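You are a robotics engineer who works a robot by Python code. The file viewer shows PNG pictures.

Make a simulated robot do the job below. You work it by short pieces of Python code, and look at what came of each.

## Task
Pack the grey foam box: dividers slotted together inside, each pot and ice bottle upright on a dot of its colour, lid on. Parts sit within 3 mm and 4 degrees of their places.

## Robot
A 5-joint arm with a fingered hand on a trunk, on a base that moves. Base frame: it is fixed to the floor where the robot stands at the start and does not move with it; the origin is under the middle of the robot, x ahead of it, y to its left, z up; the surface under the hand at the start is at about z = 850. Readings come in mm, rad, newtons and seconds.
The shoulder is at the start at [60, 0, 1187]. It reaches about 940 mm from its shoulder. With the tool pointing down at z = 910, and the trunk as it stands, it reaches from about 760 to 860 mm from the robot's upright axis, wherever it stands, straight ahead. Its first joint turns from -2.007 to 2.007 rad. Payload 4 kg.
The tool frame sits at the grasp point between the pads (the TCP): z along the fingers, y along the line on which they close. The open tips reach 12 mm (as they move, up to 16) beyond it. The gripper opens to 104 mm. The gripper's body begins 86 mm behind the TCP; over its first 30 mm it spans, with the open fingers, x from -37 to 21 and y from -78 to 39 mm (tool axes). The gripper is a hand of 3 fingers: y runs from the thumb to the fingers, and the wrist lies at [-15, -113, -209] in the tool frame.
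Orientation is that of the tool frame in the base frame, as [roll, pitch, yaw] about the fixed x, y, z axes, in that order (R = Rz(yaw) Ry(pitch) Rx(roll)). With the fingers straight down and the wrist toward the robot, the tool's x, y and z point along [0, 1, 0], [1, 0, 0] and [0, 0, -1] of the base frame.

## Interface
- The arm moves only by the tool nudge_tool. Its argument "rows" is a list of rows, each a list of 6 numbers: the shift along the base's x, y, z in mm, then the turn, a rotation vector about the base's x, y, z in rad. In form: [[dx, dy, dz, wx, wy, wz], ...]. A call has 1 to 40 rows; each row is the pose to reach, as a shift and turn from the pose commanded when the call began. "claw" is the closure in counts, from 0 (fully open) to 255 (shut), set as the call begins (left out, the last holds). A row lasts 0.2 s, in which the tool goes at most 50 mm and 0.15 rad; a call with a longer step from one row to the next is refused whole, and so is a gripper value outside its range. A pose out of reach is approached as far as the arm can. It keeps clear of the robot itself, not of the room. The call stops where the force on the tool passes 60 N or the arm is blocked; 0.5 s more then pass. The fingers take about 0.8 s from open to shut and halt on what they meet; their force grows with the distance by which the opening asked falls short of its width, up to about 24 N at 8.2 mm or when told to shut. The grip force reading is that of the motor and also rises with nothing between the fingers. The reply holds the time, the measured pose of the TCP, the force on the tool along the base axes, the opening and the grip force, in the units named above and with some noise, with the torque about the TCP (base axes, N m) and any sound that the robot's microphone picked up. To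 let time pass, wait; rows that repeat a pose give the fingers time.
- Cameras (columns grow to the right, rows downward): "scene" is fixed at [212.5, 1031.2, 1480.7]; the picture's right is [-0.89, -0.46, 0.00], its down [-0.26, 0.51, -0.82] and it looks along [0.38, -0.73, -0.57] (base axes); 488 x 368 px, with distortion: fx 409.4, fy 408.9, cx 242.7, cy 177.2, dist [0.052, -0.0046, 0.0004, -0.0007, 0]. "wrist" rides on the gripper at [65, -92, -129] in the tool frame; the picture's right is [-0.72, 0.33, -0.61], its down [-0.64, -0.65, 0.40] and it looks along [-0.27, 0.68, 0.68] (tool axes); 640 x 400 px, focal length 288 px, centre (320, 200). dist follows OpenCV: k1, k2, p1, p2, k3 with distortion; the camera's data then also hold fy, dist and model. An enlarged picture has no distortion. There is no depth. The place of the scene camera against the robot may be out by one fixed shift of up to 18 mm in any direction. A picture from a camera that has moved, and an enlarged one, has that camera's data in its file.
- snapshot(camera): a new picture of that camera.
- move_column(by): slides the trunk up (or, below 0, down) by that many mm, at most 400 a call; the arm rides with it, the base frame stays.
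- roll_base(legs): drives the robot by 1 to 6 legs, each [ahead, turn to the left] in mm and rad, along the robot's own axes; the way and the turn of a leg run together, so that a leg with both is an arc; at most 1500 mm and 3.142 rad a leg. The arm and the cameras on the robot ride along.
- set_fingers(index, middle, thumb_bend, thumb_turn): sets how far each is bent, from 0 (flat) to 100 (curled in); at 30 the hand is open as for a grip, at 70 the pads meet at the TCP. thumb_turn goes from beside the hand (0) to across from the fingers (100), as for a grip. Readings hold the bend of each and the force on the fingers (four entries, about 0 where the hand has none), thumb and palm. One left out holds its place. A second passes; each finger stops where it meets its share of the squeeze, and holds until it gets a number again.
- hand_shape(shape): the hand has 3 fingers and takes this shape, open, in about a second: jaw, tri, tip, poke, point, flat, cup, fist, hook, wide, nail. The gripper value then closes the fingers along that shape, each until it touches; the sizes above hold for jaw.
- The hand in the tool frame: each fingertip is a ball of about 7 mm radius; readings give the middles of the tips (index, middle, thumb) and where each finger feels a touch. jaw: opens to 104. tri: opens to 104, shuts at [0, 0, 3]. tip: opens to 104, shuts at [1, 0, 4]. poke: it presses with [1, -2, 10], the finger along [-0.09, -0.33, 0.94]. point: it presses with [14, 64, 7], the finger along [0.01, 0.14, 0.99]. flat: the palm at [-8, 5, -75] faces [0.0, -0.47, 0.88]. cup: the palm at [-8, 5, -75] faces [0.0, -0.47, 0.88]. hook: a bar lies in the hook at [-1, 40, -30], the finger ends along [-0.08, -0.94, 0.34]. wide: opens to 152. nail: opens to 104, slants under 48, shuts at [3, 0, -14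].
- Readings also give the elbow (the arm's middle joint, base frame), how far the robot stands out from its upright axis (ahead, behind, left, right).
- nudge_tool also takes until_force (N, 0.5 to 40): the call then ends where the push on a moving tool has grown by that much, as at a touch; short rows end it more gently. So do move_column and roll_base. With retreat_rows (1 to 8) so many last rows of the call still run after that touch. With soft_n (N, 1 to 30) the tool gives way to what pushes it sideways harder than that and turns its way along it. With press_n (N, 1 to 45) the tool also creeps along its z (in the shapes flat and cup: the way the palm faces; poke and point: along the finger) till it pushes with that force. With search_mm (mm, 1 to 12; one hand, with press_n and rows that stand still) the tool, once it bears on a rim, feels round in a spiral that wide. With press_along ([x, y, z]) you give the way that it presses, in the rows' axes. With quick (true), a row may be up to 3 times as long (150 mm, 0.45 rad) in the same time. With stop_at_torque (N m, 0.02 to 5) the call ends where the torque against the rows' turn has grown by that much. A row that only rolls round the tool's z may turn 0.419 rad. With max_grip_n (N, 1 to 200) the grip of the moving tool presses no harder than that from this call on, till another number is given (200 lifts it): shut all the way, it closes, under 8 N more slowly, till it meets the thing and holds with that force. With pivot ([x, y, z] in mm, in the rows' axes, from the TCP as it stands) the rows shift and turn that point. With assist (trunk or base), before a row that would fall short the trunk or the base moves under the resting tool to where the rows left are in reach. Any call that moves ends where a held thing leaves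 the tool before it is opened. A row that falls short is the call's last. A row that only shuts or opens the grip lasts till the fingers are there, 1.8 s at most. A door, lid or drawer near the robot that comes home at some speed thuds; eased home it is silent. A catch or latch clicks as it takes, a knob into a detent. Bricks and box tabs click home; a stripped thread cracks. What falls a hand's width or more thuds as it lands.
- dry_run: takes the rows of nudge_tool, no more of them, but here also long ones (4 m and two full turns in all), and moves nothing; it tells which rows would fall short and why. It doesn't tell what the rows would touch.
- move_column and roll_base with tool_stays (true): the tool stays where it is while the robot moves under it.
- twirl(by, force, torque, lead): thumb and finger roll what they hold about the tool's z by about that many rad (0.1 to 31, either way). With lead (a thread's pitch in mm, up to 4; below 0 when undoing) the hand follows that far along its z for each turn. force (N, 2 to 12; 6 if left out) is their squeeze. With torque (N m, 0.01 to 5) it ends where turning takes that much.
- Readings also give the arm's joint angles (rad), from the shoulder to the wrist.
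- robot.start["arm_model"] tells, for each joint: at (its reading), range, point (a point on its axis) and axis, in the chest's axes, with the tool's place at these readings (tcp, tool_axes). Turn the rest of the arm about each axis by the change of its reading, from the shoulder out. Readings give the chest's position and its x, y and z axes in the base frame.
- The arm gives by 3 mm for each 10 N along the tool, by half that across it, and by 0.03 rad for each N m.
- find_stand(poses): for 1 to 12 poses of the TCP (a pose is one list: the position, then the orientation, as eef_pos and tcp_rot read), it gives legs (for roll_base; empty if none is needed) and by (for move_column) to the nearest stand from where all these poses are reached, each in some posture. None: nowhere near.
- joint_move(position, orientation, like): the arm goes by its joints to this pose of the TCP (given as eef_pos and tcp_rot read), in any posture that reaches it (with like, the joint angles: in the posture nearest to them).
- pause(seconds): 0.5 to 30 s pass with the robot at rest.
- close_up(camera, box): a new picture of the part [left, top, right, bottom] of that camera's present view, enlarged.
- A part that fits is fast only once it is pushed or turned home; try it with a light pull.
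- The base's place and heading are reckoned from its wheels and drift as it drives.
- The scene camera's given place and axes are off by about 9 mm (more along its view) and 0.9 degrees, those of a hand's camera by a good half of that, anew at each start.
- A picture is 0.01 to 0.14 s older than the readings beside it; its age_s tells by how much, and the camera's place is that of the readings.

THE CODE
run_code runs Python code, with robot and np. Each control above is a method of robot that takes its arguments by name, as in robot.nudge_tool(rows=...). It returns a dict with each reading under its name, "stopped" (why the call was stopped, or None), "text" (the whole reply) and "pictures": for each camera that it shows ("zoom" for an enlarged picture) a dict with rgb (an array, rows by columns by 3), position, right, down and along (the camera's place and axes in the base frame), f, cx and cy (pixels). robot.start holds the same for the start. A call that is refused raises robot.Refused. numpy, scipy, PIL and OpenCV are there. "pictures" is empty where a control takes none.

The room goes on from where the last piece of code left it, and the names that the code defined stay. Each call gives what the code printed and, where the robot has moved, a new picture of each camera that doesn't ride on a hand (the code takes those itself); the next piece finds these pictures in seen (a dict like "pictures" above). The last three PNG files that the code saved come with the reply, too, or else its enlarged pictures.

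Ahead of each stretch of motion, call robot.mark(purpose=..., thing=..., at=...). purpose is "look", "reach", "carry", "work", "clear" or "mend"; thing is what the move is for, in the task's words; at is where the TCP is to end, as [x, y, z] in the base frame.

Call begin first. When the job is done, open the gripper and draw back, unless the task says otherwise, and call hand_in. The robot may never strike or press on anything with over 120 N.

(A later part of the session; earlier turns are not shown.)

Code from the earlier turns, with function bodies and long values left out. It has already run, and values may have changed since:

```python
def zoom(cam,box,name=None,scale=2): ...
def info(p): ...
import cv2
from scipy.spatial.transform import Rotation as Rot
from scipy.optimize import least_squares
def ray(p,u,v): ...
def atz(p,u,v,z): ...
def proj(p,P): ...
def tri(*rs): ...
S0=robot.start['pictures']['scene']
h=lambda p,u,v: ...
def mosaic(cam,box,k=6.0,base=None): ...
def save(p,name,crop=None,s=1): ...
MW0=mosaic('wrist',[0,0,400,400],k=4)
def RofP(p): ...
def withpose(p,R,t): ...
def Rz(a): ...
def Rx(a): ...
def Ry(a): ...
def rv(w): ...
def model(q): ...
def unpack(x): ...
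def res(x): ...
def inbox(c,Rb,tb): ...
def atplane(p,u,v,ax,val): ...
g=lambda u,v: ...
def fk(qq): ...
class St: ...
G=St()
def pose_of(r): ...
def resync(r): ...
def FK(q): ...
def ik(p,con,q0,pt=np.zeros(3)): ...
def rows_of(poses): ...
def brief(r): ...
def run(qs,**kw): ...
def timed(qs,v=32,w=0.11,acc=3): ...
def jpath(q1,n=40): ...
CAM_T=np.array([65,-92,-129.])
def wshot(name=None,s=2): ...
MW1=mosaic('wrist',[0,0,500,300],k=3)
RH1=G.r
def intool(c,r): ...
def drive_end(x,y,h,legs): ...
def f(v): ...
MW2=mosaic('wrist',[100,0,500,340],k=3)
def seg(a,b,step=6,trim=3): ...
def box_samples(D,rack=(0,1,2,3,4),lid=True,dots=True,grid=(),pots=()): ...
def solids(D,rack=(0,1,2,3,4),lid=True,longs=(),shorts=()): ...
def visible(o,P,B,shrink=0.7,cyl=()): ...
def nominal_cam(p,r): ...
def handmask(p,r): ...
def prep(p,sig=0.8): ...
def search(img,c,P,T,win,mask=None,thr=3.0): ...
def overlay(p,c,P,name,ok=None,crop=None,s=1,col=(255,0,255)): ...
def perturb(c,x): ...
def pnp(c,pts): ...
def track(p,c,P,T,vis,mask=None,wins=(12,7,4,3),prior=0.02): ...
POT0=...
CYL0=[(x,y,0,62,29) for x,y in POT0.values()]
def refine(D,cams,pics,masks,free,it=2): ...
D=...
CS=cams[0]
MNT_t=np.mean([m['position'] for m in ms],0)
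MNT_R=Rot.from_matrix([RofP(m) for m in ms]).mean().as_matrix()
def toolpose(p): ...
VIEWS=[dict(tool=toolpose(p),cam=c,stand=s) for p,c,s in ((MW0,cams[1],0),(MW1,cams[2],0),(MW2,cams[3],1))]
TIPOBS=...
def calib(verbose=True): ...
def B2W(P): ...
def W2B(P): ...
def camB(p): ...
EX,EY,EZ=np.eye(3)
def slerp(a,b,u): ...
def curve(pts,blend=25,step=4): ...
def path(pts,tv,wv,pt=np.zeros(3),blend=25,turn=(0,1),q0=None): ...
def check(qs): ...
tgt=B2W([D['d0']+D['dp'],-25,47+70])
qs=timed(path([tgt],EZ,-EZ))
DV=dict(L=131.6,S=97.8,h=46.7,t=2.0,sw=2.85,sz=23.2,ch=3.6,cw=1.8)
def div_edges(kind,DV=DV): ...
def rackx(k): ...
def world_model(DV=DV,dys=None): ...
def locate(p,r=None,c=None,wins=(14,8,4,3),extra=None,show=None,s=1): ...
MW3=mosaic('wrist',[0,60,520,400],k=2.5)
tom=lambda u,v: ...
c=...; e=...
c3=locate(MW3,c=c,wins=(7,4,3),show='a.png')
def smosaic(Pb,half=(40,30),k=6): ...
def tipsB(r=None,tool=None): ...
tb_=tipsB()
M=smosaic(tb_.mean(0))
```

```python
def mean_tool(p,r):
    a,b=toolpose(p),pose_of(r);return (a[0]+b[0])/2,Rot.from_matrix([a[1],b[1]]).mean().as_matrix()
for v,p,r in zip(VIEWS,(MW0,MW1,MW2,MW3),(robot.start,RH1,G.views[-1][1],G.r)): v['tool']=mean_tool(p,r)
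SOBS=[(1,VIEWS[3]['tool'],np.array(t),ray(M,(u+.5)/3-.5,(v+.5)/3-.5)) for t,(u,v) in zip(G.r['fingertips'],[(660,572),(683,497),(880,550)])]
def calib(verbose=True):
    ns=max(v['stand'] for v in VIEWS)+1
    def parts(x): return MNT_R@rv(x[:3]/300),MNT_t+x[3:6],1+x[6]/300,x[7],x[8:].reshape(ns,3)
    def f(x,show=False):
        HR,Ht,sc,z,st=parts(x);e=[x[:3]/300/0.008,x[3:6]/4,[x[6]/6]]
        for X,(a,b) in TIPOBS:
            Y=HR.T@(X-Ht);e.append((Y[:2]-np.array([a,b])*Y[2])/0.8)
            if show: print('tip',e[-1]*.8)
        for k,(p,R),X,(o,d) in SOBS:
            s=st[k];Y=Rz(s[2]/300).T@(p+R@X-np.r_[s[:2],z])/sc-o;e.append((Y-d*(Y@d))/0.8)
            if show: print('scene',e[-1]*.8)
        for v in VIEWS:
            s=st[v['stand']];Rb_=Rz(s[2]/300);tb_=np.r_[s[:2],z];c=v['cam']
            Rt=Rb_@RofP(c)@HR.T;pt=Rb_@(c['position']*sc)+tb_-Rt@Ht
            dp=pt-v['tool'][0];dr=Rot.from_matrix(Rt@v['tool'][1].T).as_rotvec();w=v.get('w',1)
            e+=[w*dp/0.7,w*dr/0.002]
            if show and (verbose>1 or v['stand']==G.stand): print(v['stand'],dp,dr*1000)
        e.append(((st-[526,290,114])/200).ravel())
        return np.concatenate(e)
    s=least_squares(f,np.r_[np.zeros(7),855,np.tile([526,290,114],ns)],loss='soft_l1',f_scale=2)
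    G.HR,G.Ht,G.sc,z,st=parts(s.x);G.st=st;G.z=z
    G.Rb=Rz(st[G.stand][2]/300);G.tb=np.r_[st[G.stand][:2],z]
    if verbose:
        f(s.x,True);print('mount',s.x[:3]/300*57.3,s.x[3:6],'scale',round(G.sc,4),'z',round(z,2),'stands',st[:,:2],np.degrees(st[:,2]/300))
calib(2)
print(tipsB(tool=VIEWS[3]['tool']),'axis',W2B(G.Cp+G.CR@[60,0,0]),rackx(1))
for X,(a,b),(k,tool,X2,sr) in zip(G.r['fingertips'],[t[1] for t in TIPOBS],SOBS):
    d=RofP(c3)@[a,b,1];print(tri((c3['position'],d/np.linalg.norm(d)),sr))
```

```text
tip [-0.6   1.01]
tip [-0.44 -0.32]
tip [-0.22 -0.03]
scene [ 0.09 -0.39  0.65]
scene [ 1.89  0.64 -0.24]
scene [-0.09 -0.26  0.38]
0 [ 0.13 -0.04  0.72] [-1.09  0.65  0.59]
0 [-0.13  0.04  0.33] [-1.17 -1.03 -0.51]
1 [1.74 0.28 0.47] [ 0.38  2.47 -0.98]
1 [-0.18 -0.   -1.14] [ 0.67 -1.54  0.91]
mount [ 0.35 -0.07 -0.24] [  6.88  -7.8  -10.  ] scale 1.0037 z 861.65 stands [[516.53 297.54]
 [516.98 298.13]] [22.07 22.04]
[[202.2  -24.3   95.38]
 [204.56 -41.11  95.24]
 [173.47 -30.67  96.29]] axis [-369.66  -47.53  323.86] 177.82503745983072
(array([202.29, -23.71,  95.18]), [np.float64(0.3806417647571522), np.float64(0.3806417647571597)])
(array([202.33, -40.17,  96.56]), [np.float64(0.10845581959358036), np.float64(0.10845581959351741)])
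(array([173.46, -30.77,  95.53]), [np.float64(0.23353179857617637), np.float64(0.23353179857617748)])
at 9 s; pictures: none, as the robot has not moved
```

```python
def rebias(pm,k=1.0):
    d=(np.array(pm)-G.p)*k;G.Cp=G.Cp+d;G.p=G.p+d
rebias(VIEWS[3]['tool'][0]);print('axis',W2B(G.Cp+G.CR@[60,0,0]))
XB=G.Rb[:,0]
YG=-32.
robot.mark(purpose='reach',thing='first long divider',at=list(map(float,B2W([rackx(1)+.3,YG,42.2]))))
qs=timed(path([B2W([rackx(1)+.3,YG,72]),B2W([rackx(1)+.3,YG,42.2])],EY,XB,blend=14,turn=(0,.5)),v=18,acc=2)
print(G.Rb.T@FK(qs[-1])[1])
r=run(qs,claw=227)
print(tipsB())
M=smosaic(tipsB().mean(0));overlay(M,M,tipsB(),'a.png',s=2)
```

```text
axis [-368.13  -47.5   325.29]
[[-0.  1. -0.]
 [ 1.  0.  0.]
 [ 0. -0. -1.]]
t 10.7 stopped None | pos [696.2, 334.3, 908.6] cmd [694.8 335.4 904. ] | F [0.4, 0.5, 8.5] T [-0.02, -0.3, -0.04] | open 11.2 grip 0.0 [0.0, 8.9, 0.1, 0.0, 0.1, 0.0] | q [0.099, 0.709, 0.0, 1.988, 0.0, -0.209, -0.003] {'touch': [None, [-11.0, 27.7, 1.2], None], "joints allow a turn about the tool's z of": [0.0, 0.0]}
[[192.1  -27.58  43.2 ]
 [189.96 -44.12  44.01]
 [165.71 -33.35  44.08]]
at 11 s; pictures: scene, a.png
```

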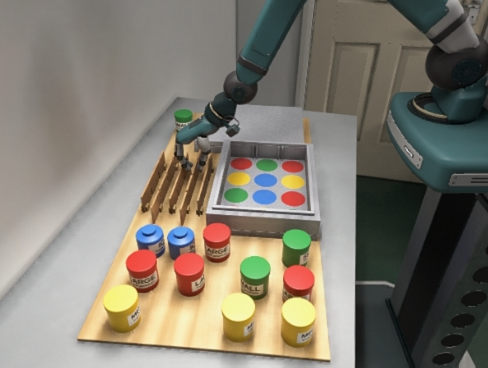

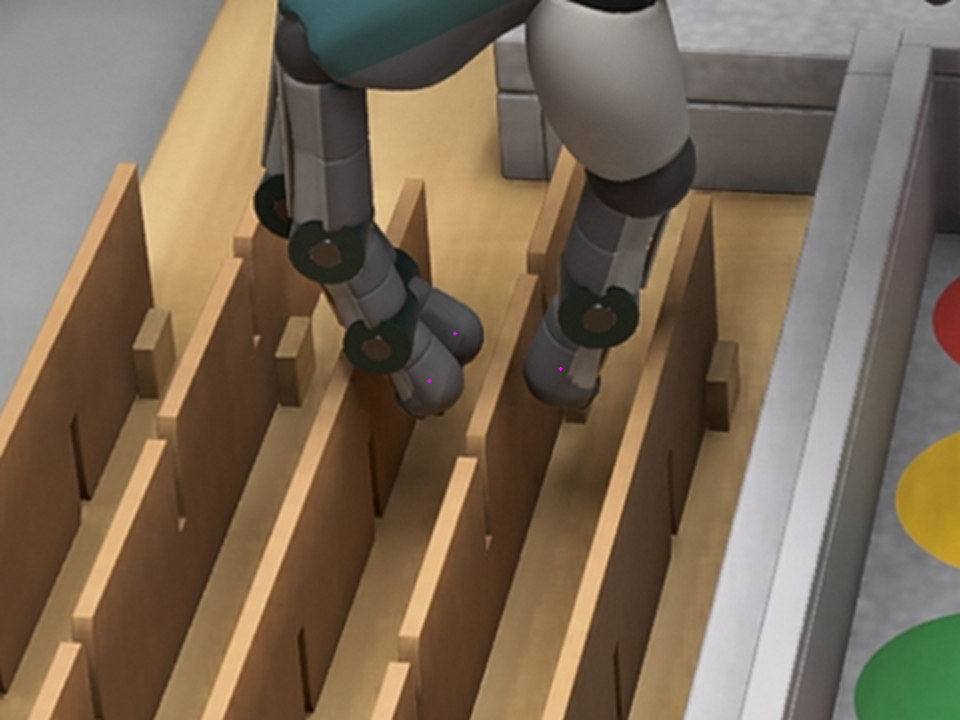

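```python
def qrel(d,q0=None,tv=EY,wv=None,pt=np.zeros(3)):
    q0=G.q if q0 is None else q0;p,R=FK(q0);pt=np.array(pt,float)
    return ik(p+R@pt+G.Rb@np.array(d,float),[(tv,R@tv if wv is None else wv)],q0,pt)[0]
q=qrel([-0.5,0,2.0])
robot.mark(purpose='reach',thing='first long divider',at=list(map(float,FK(q)[0])))
r=run([q]*3,claw=255,max_grip_n=16)
print(r['fingertips'],tipsB())
M=smosaic(tipsB().mean(0));overlay(M,M,tipsB(),'a.png',s=2)
```

```text
t 11.8 stopped None | pos [693.9, 334.6, 905.1] cmd [694.3 335.3 906. ] | F [-0.1, 0.7, -0.9] T [0.02, -0.04, -0.02] | open 1.7 grip 16.3 [8.9, 5.4, 0.0, 0.0, 13.8, 0.0] | q [0.098, 0.712, 0.0, 1.991, 0.0, -0.208, -0.002] {'mean force': [0.28, -0.13, 1.49], 'touch': [[5.9, 2.1, 3.8], [-10.6, 2.0, 2.7], [-0.2, -1.7, 1.9]], "joints allow a turn about the tool's z of": [0.0, 0.0]}
[[5.9, 6.8, 4.3], [-11.5, 6.9, 4.2], [0.0, -6.7, 2.3]] [[183.78 -26.57  38.99]
 [183.93 -43.91  39.13]
 [170.35 -32.48  41.01]]
at 12 s; pictures: scene, a.png
```

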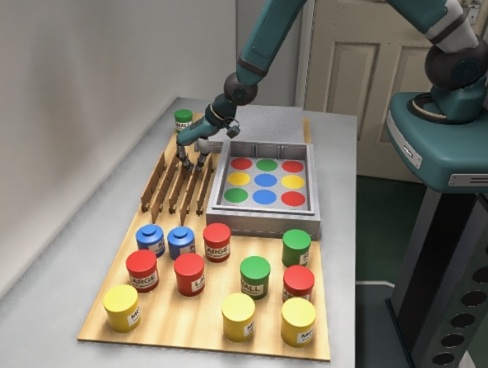

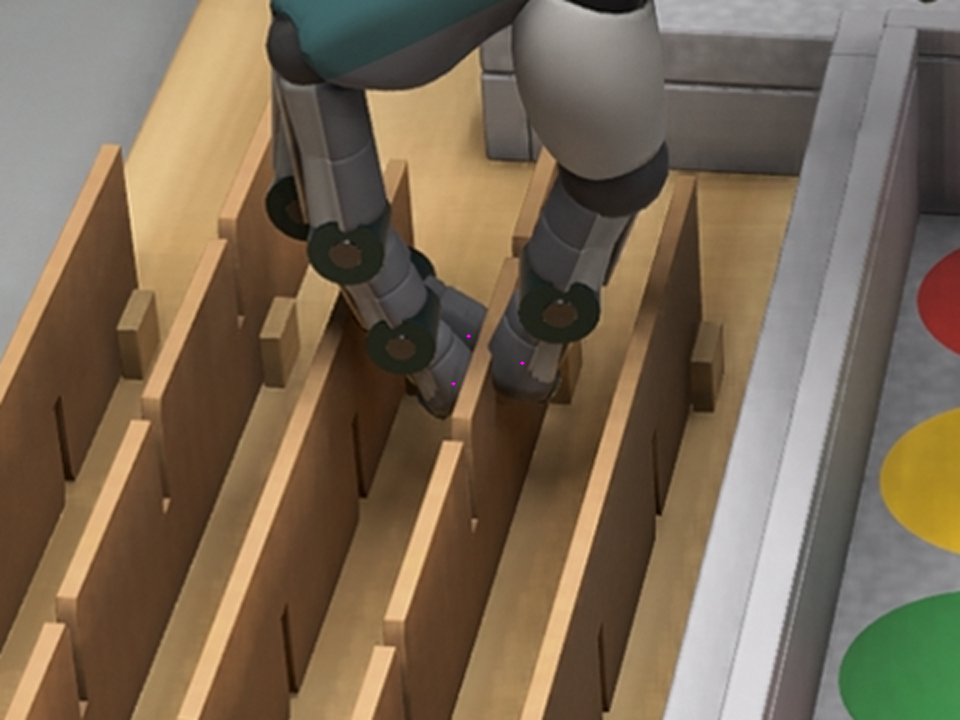

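```python
p0=W2B(G.p);XL=-D['pitch']/2
goal=B2W([XL,p0[1],p0[2]+76])
robot.mark(purpose='carry',thing='first long divider',at=list(map(float,B2W([XL,p0[1],p0[2]+18]))))
qs=timed(path([B2W(p0+[0,0,96]),B2W([XL,p0[1],p0[2]+96]),goal],EY,XB,blend=[42,20]),v=26,acc=4)
if check(qs): r=run(qs)
print(r['fingertips'])
MW4=mosaic('wrist',[0,40,480,400],k=2.5);save(MW4,'a.png')
MS4=smosaic([XL,0,80],half=(40,60));save(MS4,'b.png',s=2)
```

```text
WARNING ik error 30.58854153905696
14 rows: every row is in reach
t 15.2 stopped None | pos [526.2, 266.3, 980.9] cmd [526.  267.1 983.7] | F [-0.1, 0.8, 0.1] T [-0.03, -0.01, 0.03] | open 1.8 grip 15.5 [9.8, 4.7, 0.0, 0.1, 14.7, 0.0] | q [0.098, 0.19, 0.0, 2.562, 0.0, -0.178, -0.007] {'touch': [[6.2, 1.4, 3.6], [-11.5, 2.1, 2.8], [0.2, -2.3, 2.0]], "joints allow a turn about the tool's z of": [0.0, 0.0]}
[[6.3, 6.0, 2.7], [-12.2, 7.4, 3.4], [0.0, -6.7, 2.3]]
at 15 s; pictures: scene, a.png, b.png
```

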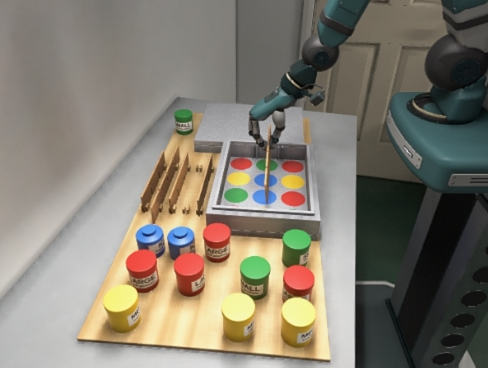

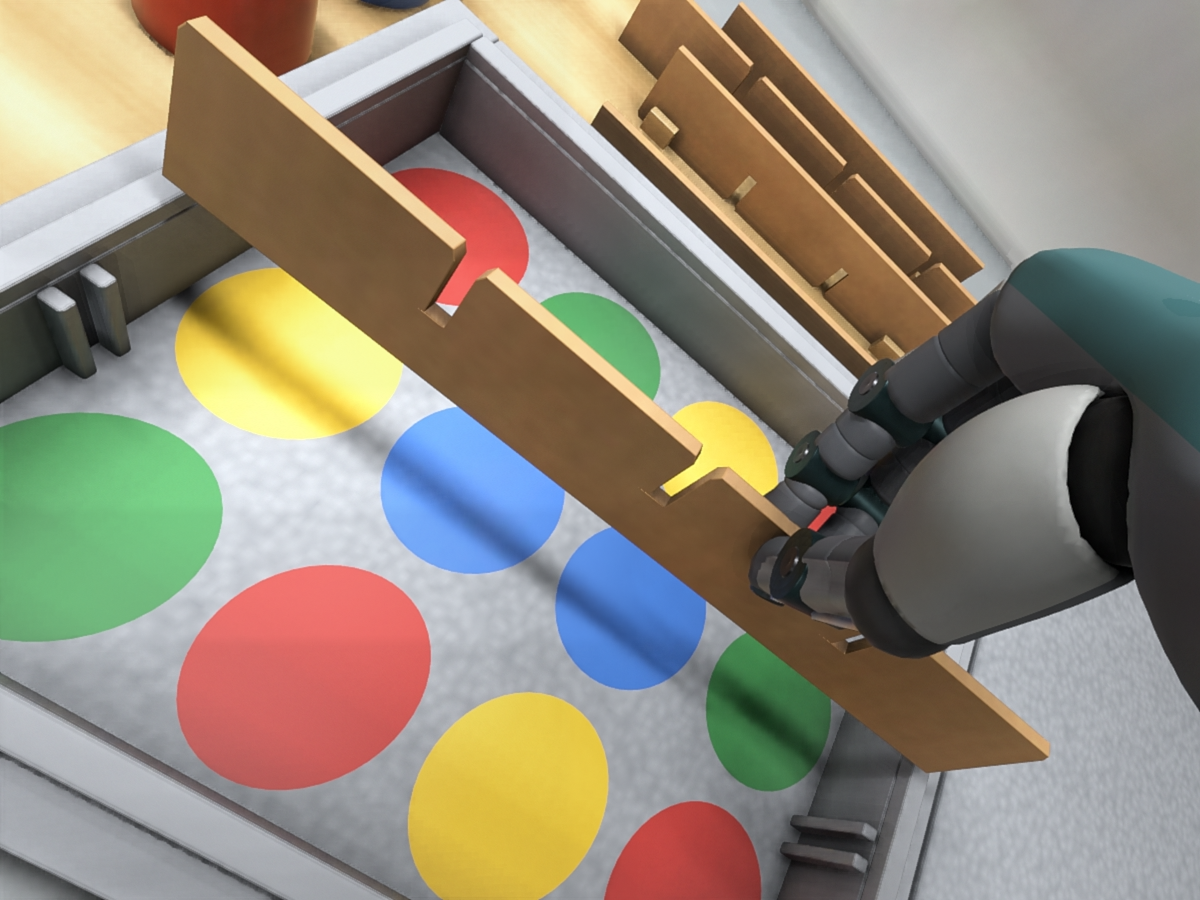

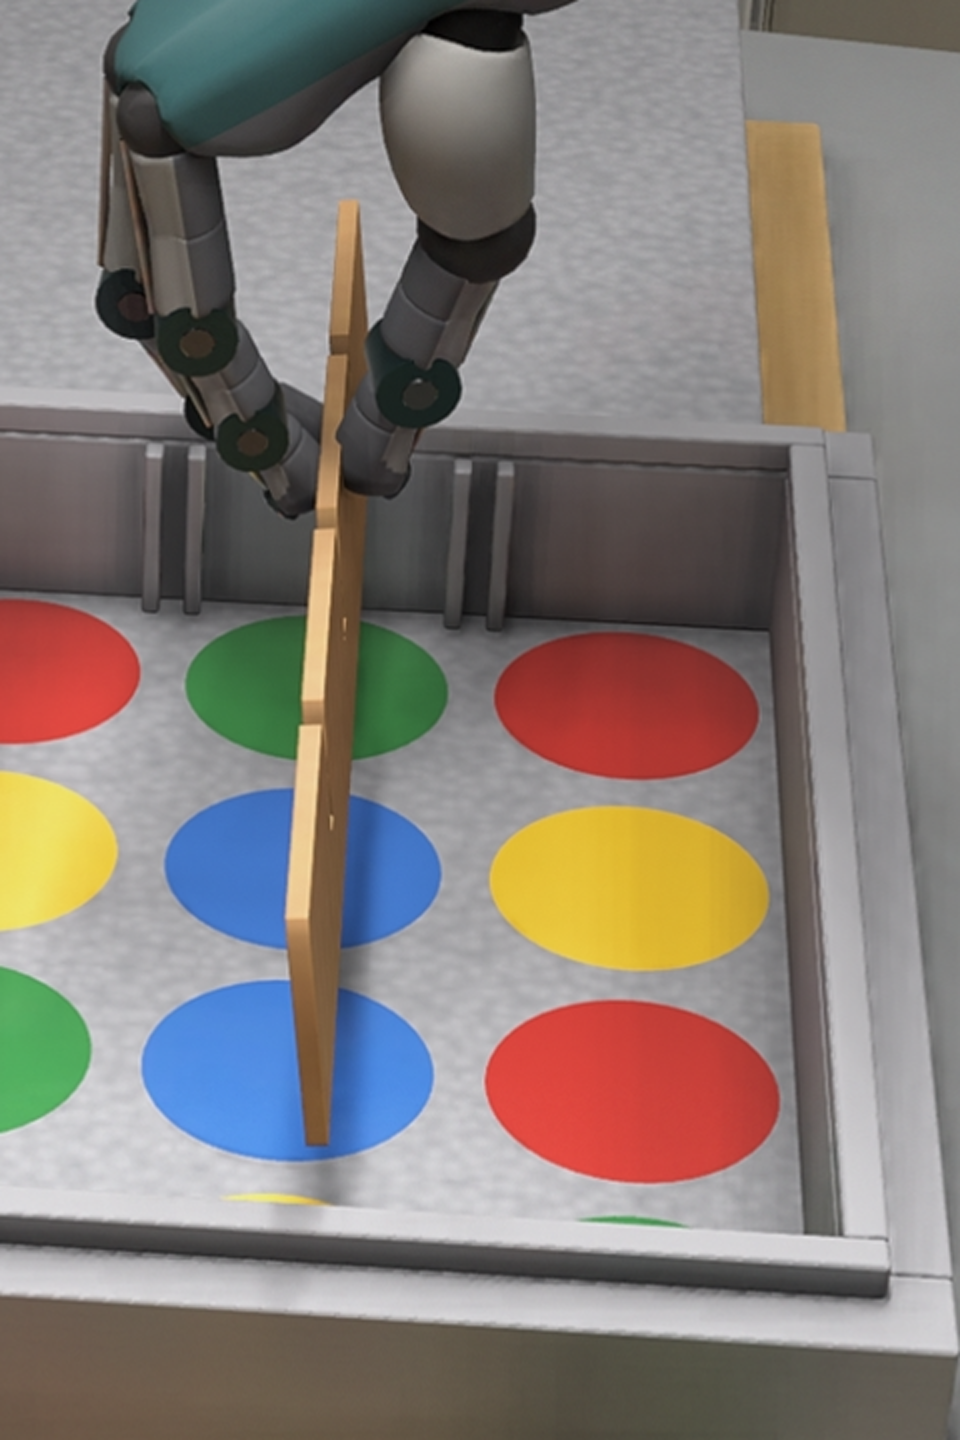

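```python
G.rack=[0,2,3,4]
def hullmask(p,c,X,grow=10):
    m=np.zeros(p['rgb'].shape[:2],np.uint8);uv=proj(c,X);cv2.fillConvexPoly(m,cv2.convexHull(uv.astype(np.int32)),1)
    return cv2.dilate(m,np.ones((2*grow+1,2*grow+1),np.uint8))>0
def handcaps(r,tool=None):
    """spheres that cover the fingers, box frame"""
    p,R=tool or pose_of(r);out=[]
    for tip,base in zip(r['fingertips'],([8,31,-78],[-11,31,-78],[0,-33,-52])):
        tip=np.array(tip);base=np.array(base,float);mid=tip*.6+base*.4+[0,np.sign(base[1])*12,0]
        for a,b in ((tip,mid),(mid,base)):
            for u in np.linspace(0,1,6): out.append((W2B(p+R@(a+(b-a)*u)),11))
    for u in np.linspace(0,1,6): out.append((W2B(p+R@(np.array([-3,0,-85])*(1-u)+np.array([-15,-113,-209])*u)),42))
    out.append((W2B(p+R@CAM_T),30))
    return out
def scenemask(M,r):
    m=np.zeros(M['rgb'].shape[:2],np.uint8)
    for X,rad in handcaps(r):
        uv=proj(M,X)[0];cv2.circle(m,(int(uv[0]),int(uv[1])),int(M['f']*rad/((X-M['position'])@M['along'])),1,-1)
    return m>0
def fit_obj(P,T,B,R0,t0,views,wins=(14,8,5,3),wB=(),prior=0.02,show=None):
    """pose of a rigid thing (box frame) from its edges in views [(picture, camera, mask)]"""
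    x=np.zeros(6);cen=P.mean(0)
    def pose(x): R=rv(x[:3]/100)@R0;return R,t0+R0@cen+x[3:]-R@cen
    for w in wins:
        R,t=pose(x);obs=[]
        for p,c,m in views:
            ok,uv,n=search(prep(p),c,P@R.T+t,T@R.T,w,m);ok&=visible(R.T@(c['position']-t),P,B,shrink=0.25)&visible(c['position'],P@R.T+t,wB);obs.append((c,ok,uv[ok],n[ok]))
        def f(x):
            R,t=pose(x);return np.concatenate([((proj(c,P[ok]@R.T+t)-uv)*n).sum(1) for c,ok,uv,n in obs if ok.any()]+[x*prior])
        s=least_squares(f,x,loss='cauchy',f_scale=max(.6,w/5));x=s.x
    R,t=pose(x);print('fit',[int(o[1].sum()) for o in obs],round(float(np.median(np.abs(s.fun))),2))
    if show:
        for (p,c,m),o,nm in zip(views,obs,show): overlay(p,c,P@R.T+t,nm[0],o[1],s=nm[1])
    return R,t
def fit_pts(R0,t0,obs):
    def pose(x): return rv(x[:3]/100)@R0,t0+x[3:]
    def f(x):
        R,t=pose(x);return np.concatenate([proj(c,R@np.array(X,float)+t)[0]-uv for c,X,uv in obs]+[x*0.01])
    s=least_squares(f,np.zeros(6));print('points',np.abs(s.fun).max());return pose(s.x)
PL,TL,BL=div_edges('L')
pm,Rm=mean_tool(MW4,G.r);t0=W2B(pm)+[0,32,-43]
c4=camB(MW4);ex=hullmask(MW4,c4,PL+t0,25)
c4=locate(MW4,extra=ex,wins=(14,8,4,3))
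VIEWS.append(dict(tool=(pm,Rm),cam=c4,stand=1));calib()
R_,t_=fit_pts(np.eye(3),t0,[(c4,[-2,131.6,0],(162,172)),(c4,[-2,-131.6,0],(929,771)),(c4,[-2,130,46.7],(187,21)),(MS4,[0,131.6,0],(317/2,1145/2)),(MS4,[0,130,46.7],(298/2,918/2)),(MS4,[0,-130,46.7],(350/2,201/2))])
R_,t_=fit_obj(PL,TL,BL,R_,t_,[(MW4,c4,handmask(MW4,G.r)),(MS4,MS4,scenemask(MS4,G.r))],wins=(5,3,2),show=[('a.png',1),('b.png',2)])
def report(R,t,L=131.6):
    print('tilts deg (about X,Y,Z)',np.degrees(Rot.from_matrix(R).as_rotvec()),'bottom ends',R@[0,L,0]+t,R@[0,-L,0]+t,'top mid',R@[0,0,46.7]+t)
report(R_,t_)
```

```text
locate (620, 0.28) [-91.69  39.03 265.66]
tip [-0.66  1.02]
tip [-0.51 -0.32]
tip [-0.28 -0.02]
scene [ 0.11 -0.45  0.75]
scene [ 1.91  0.58 -0.14]
scene [-0.05 -0.31  0.47]
1 [ 1.55 -0.04  0.41] [ 0.51  2.44 -0.8 ]
1 [-0.15 -0.24 -1.39] [ 0.71 -1.63  1.11]
1 [0.11 0.49 0.46] [-0.27  0.26 -0.46]
mount [ 0.34 -0.07 -0.24] [  6.86  -7.74 -10.04] scale 1.0046 z 861.21 stands [[516.75 297.68]
 [517.   297.8 ]] [22.06 22.04]
points 1.699852045428628
fit [109, 112] 0.4
tilts deg (about X,Y,Z) [1.   6.92 0.19] bottom ends [ -7.63 132.17  80.49] [  -7.03 -130.99   75.85] top mid [ -1.7   -0.22 124.52]
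at 15 s; pictures: a.png, b.png
```

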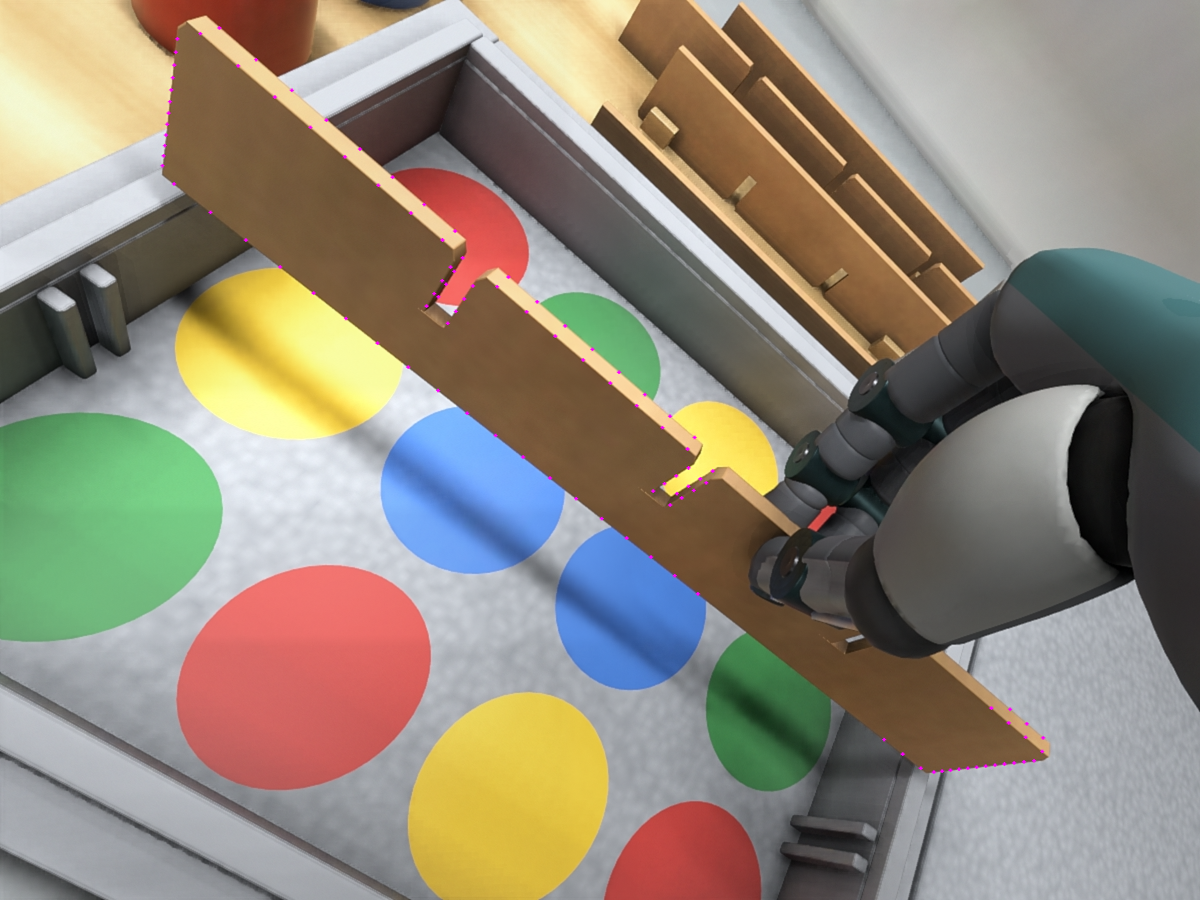

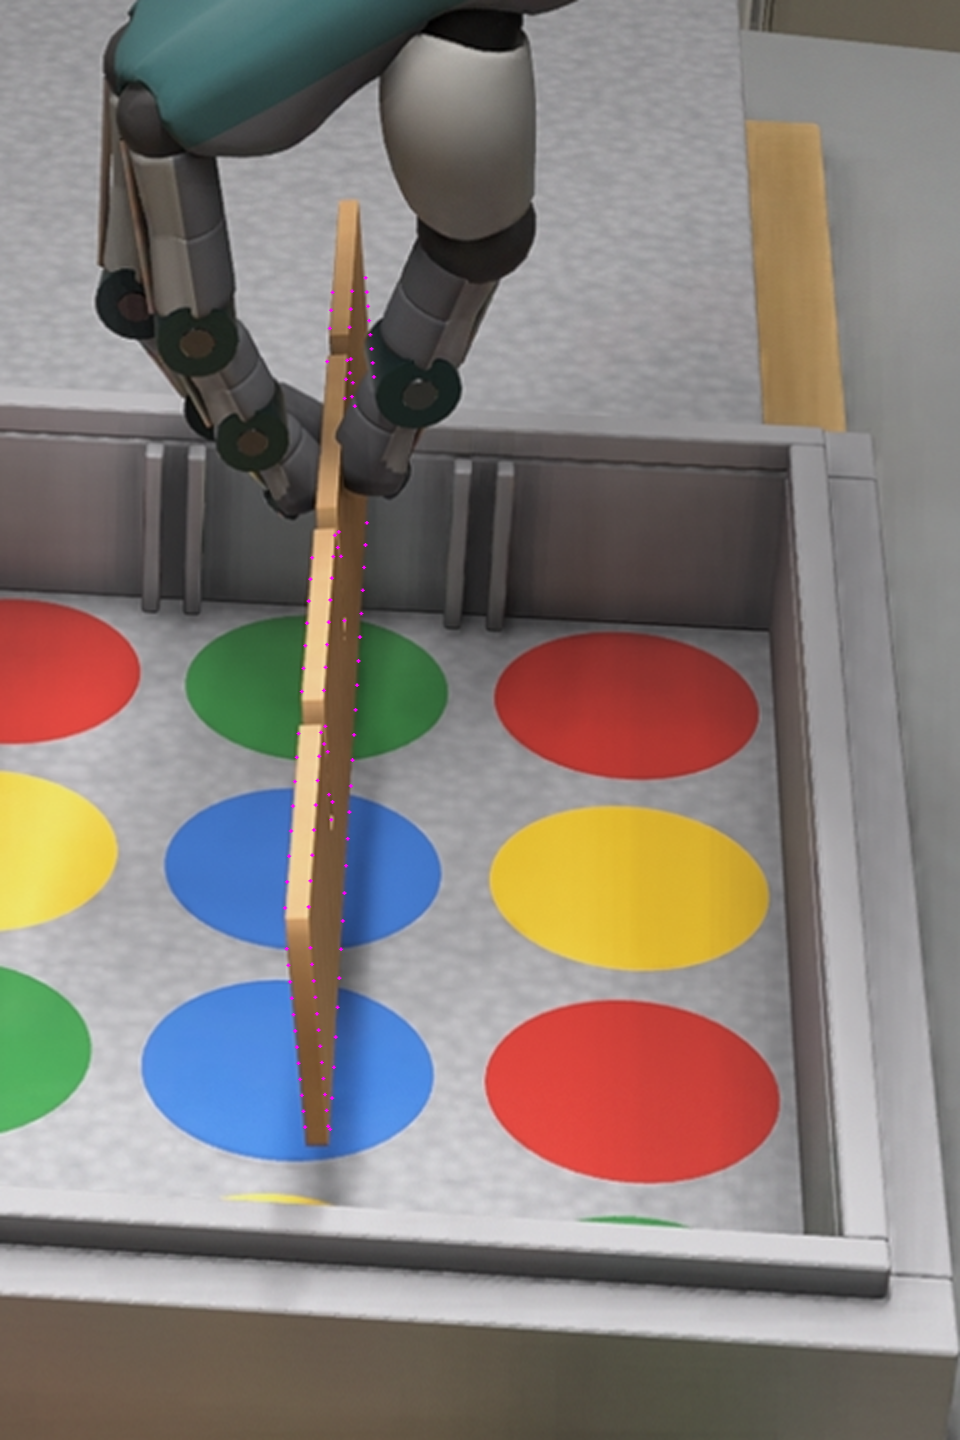

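```python
def path(pts,tv,wv,pt=np.zeros(3),blend=25,turn=(0,1),q0=None,tol=0.5):
    q=(G.q if q0 is None else q0).copy();p0,R0=FK(q);pt=np.array(pt,float);tv=np.array(tv,float)
    C=curve([p0+R0@pt]+list(pts),blend);s=np.r_[0,np.cumsum(np.linalg.norm(np.diff(C,axis=0),axis=1))];s/=max(s[-1],1e-9)
    w0=R0@tv;qs=[q];worst=0
    for P_,u in zip(C[1:],s[1:]):
        k=np.clip((u-turn[0])/(turn[1]-turn[0]),0,1);k=k*k*(3-2*k)
        q,e,ea=ik(P_,[(tv,slerp(w0,wv,k))],q,pt);worst=max(worst,e,ea*300);qs.append(q)
    if worst>tol or max(e,ea*300)>0.3: raise RuntimeError('ik error %.1f, end %.1f'%(worst,max(e,ea*300)))
    return qs
def hold(R,t):
    """remember a held thing's pose against the commanded tool pose"""
    G.oR=G.R.T@G.Rb@R;G.ot=G.R.T@(B2W(t)-G.p)
def held(q=None):
    p,R=FK(G.q if q is None else q);return G.Rb.T@R@G.oR,W2B(p+R@G.ot)
hold(R_,t_);G.oR1,G.ot1=G.oR.copy(),G.ot.copy()
print(G.ot)
XF=D['pitch']/2
qs=path([B2W([XF-8,0,78]),B2W([XF,0,72])],G.oR[:,0],G.Rb[:,0],pt=G.ot,blend=8,tol=3);report(*held(qs[-1]))
qs=timed(qs,v=14,acc=2)
robot.mark(purpose='carry',thing='first long divider',at=list(map(float,FK(qs[-1])[0]-[0,0,54])))
if check(qs): r=run(qs)
def measure_held(kind,show=True,wbox=[0,40,480,400],half=(40,60),add=True,wins=(12,7,4,2)):
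    P,T,B=div_edges(kind);R0,t0=held()
    Mw=mosaic('wrist',wbox,k=2.5);Ms=smosaic(t0+[0,0,10],half=half)
    c=camB(Mw);c=locate(Mw,extra=hullmask(Mw,c,P@R0.T+t0,18),wins=(12,7,4,3))
    if add: VIEWS.append(dict(tool=mean_tool(Mw,G.r),cam=c,stand=G.stand))
    # the thing keeps its place against the camera: start from there
    if getattr(G,'ocam',None) is not None: R0=RofP(c)@G.ocam[0];t0=c['position']+RofP(c)@G.ocam[1];wins=(6,4,2)
    R,t=fit_obj(P,T,B,R0,t0,[(Mw,c,handmask(Mw,G.r)),(Ms,Ms,scenemask(Ms,G.r))],wins=wins,wB=world_model()[2],show=[('a.png',1),('b.png',2)] if show else None)
    G.ocam=(RofP(c).T@R,RofP(c).T@(t-c['position']));G.Mw,G.Ms,G.c=Mw,Ms,c
    report(R,t,DV[kind]);return R,t
G.ocam=(RofP(c4).T@R_,RofP(c4).T@(t_-c4['position']))
R_,t_=measure_held('L')
```

```text
[32.52 -0.68 44.1 ]
tilts deg (about X,Y,Z) [1.11 0.   0.  ] bottom ends [ 33.72 131.58  74.55] [  33.72 -131.58   69.45] top mid [ 33.72  -0.9  118.69]
4 rows: every row is in reach
t 16.5 stopped None | pos [559.3, 279.7, 976.9] cmd [559.4 279.9 977.6] | F [-0.3, -0.1, -0.2] T [0.02, -0.01, -0.02] | open 0.7 grip 15.5 [9.0, 4.9, 0.0, 0.0, 14.0, 0.0] | q [0.101, 0.272, 0.0, 2.534, 0.0, -0.354, -0.002] {'touch': [[6.7, 1.9, 4.3], [-11.1, 2.4, 3.3], [0.1, -1.6, 2.7]], "joints allow a turn about the tool's z of": [0.0, 0.0]}
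locate (555, 0.27) [-73.39  38.53 249.34]
fit [47, 59] 0.54
tilts deg (about X,Y,Z) [ 1.02 -0.35 -0.16] bottom ends [ 34.24 130.86  75.95] [  33.5  -132.3    71.28] top mid [ 33.58  -1.55 120.31]
at 16 s; pictures: scene, a.png, b.png
```

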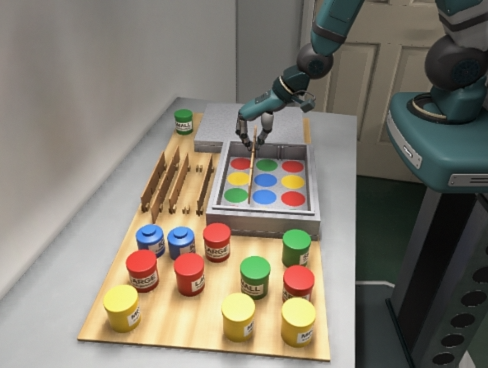

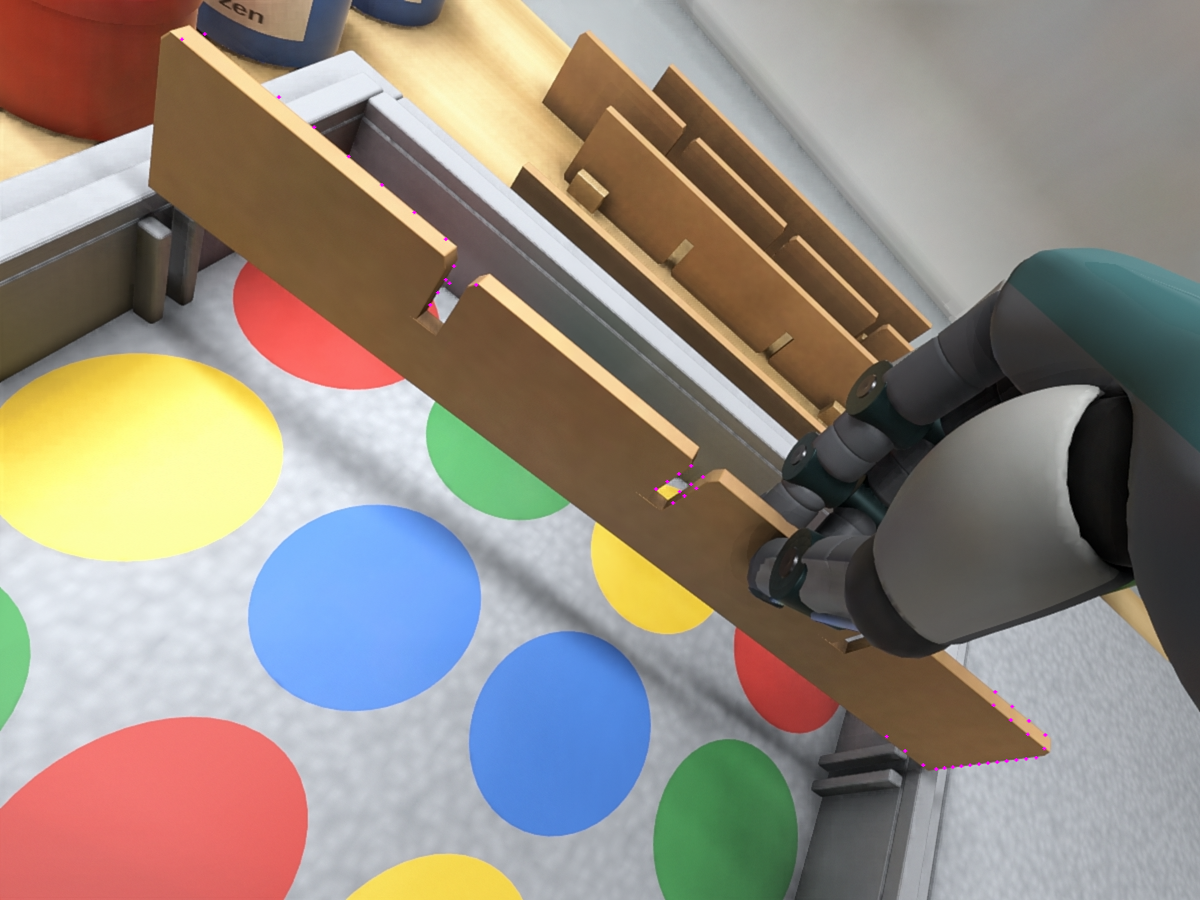

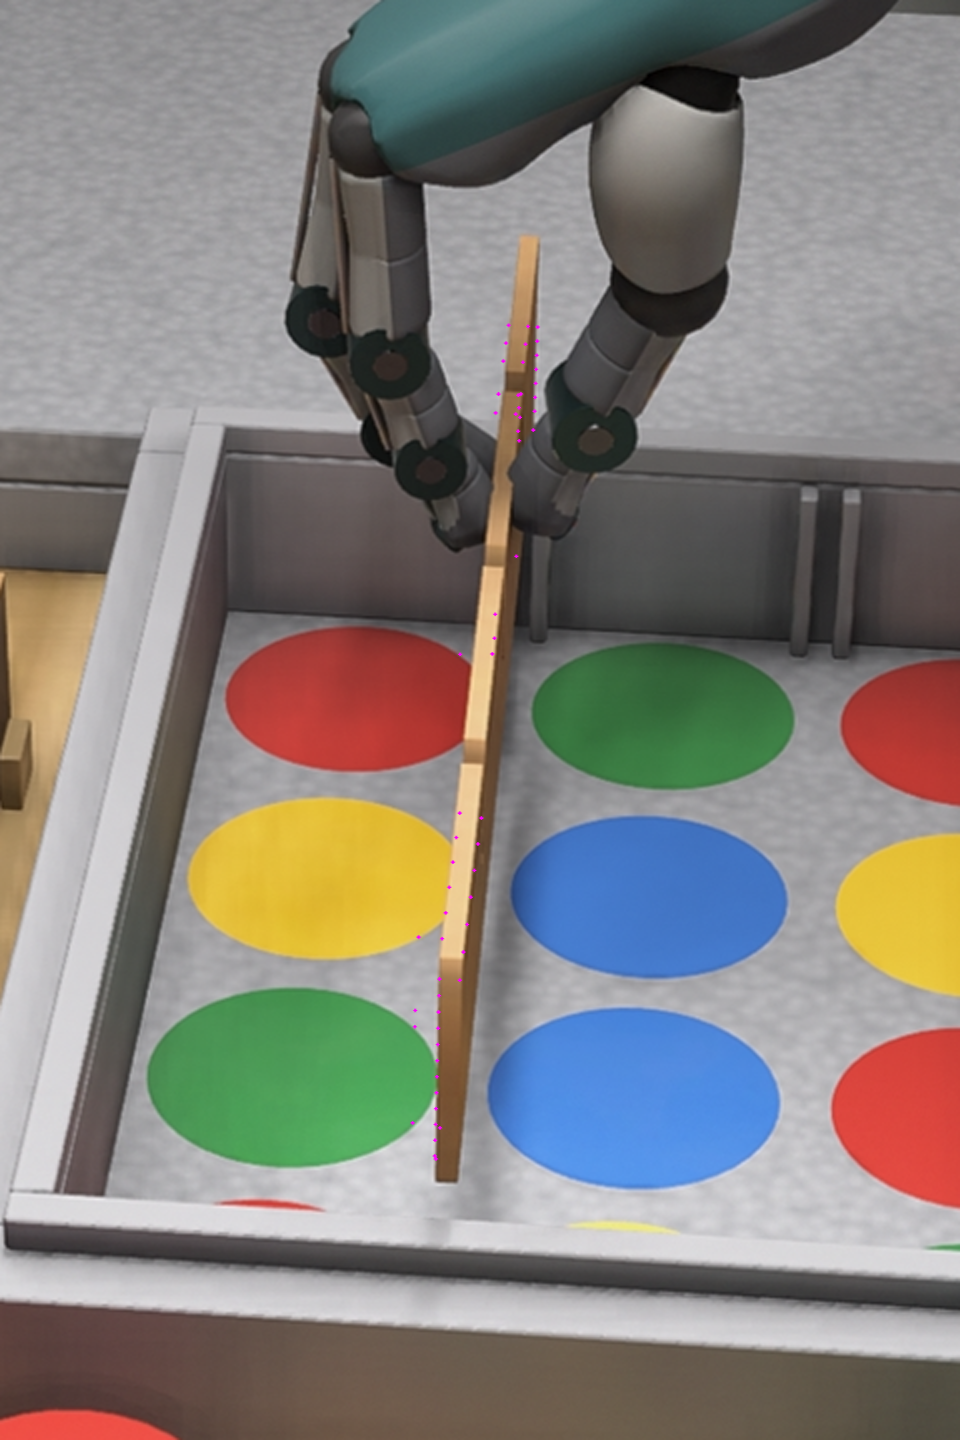

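```python
Mw,Ms,c=G.Mw,G.Ms,G.c
R_,t_=fit_pts(R_,t_,[(c,[-2,131.6,0],(149,185)),(c,[-2,-131.6,0],(928,769)),(c,[-2,130,46.7],(171,33)),(Ms,[0,131.6,0],(447/2,1182/2)),(Ms,[0,130,46.7],(452/2,958/2)),(Ms,[0,-130,46.7],(530/2,237/2))])
R_,t_=fit_obj(PL,TL,BL,R_,t_,[(Mw,c,handmask(Mw,G.r)),(Ms,Ms,scenemask(Ms,G.r))],wins=(4,3,2),show=[('a.png',1),('b.png',2)])
report(R_,t_)
oR,ot=G.oR.copy(),G.ot.copy();hold(R_,t_);print('in-hand change',np.degrees(Rot.from_matrix(G.oR@oR.T).as_rotvec()),G.ot-ot)
print(G.r['fingertips'])
```

```text
points 1.6386067181440467
fit [110, 112] 0.43
tilts deg (about X,Y,Z) [0.72 0.35 0.72] bottom ends [ 29.93 131.07  74.55] [  33.25 -132.09   71.23] top mid [ 31.88  -1.1  119.59]
in-hand change [ 0.35 -0.35 -0.74] [-0.51 -2.1  -0.99]
[[7.2, 6.4, 4.2], [-11.6, 7.4, 4.2], [-0.6, -7.4, 3.0]]
at 16 s; pictures: a.png, b.png
```

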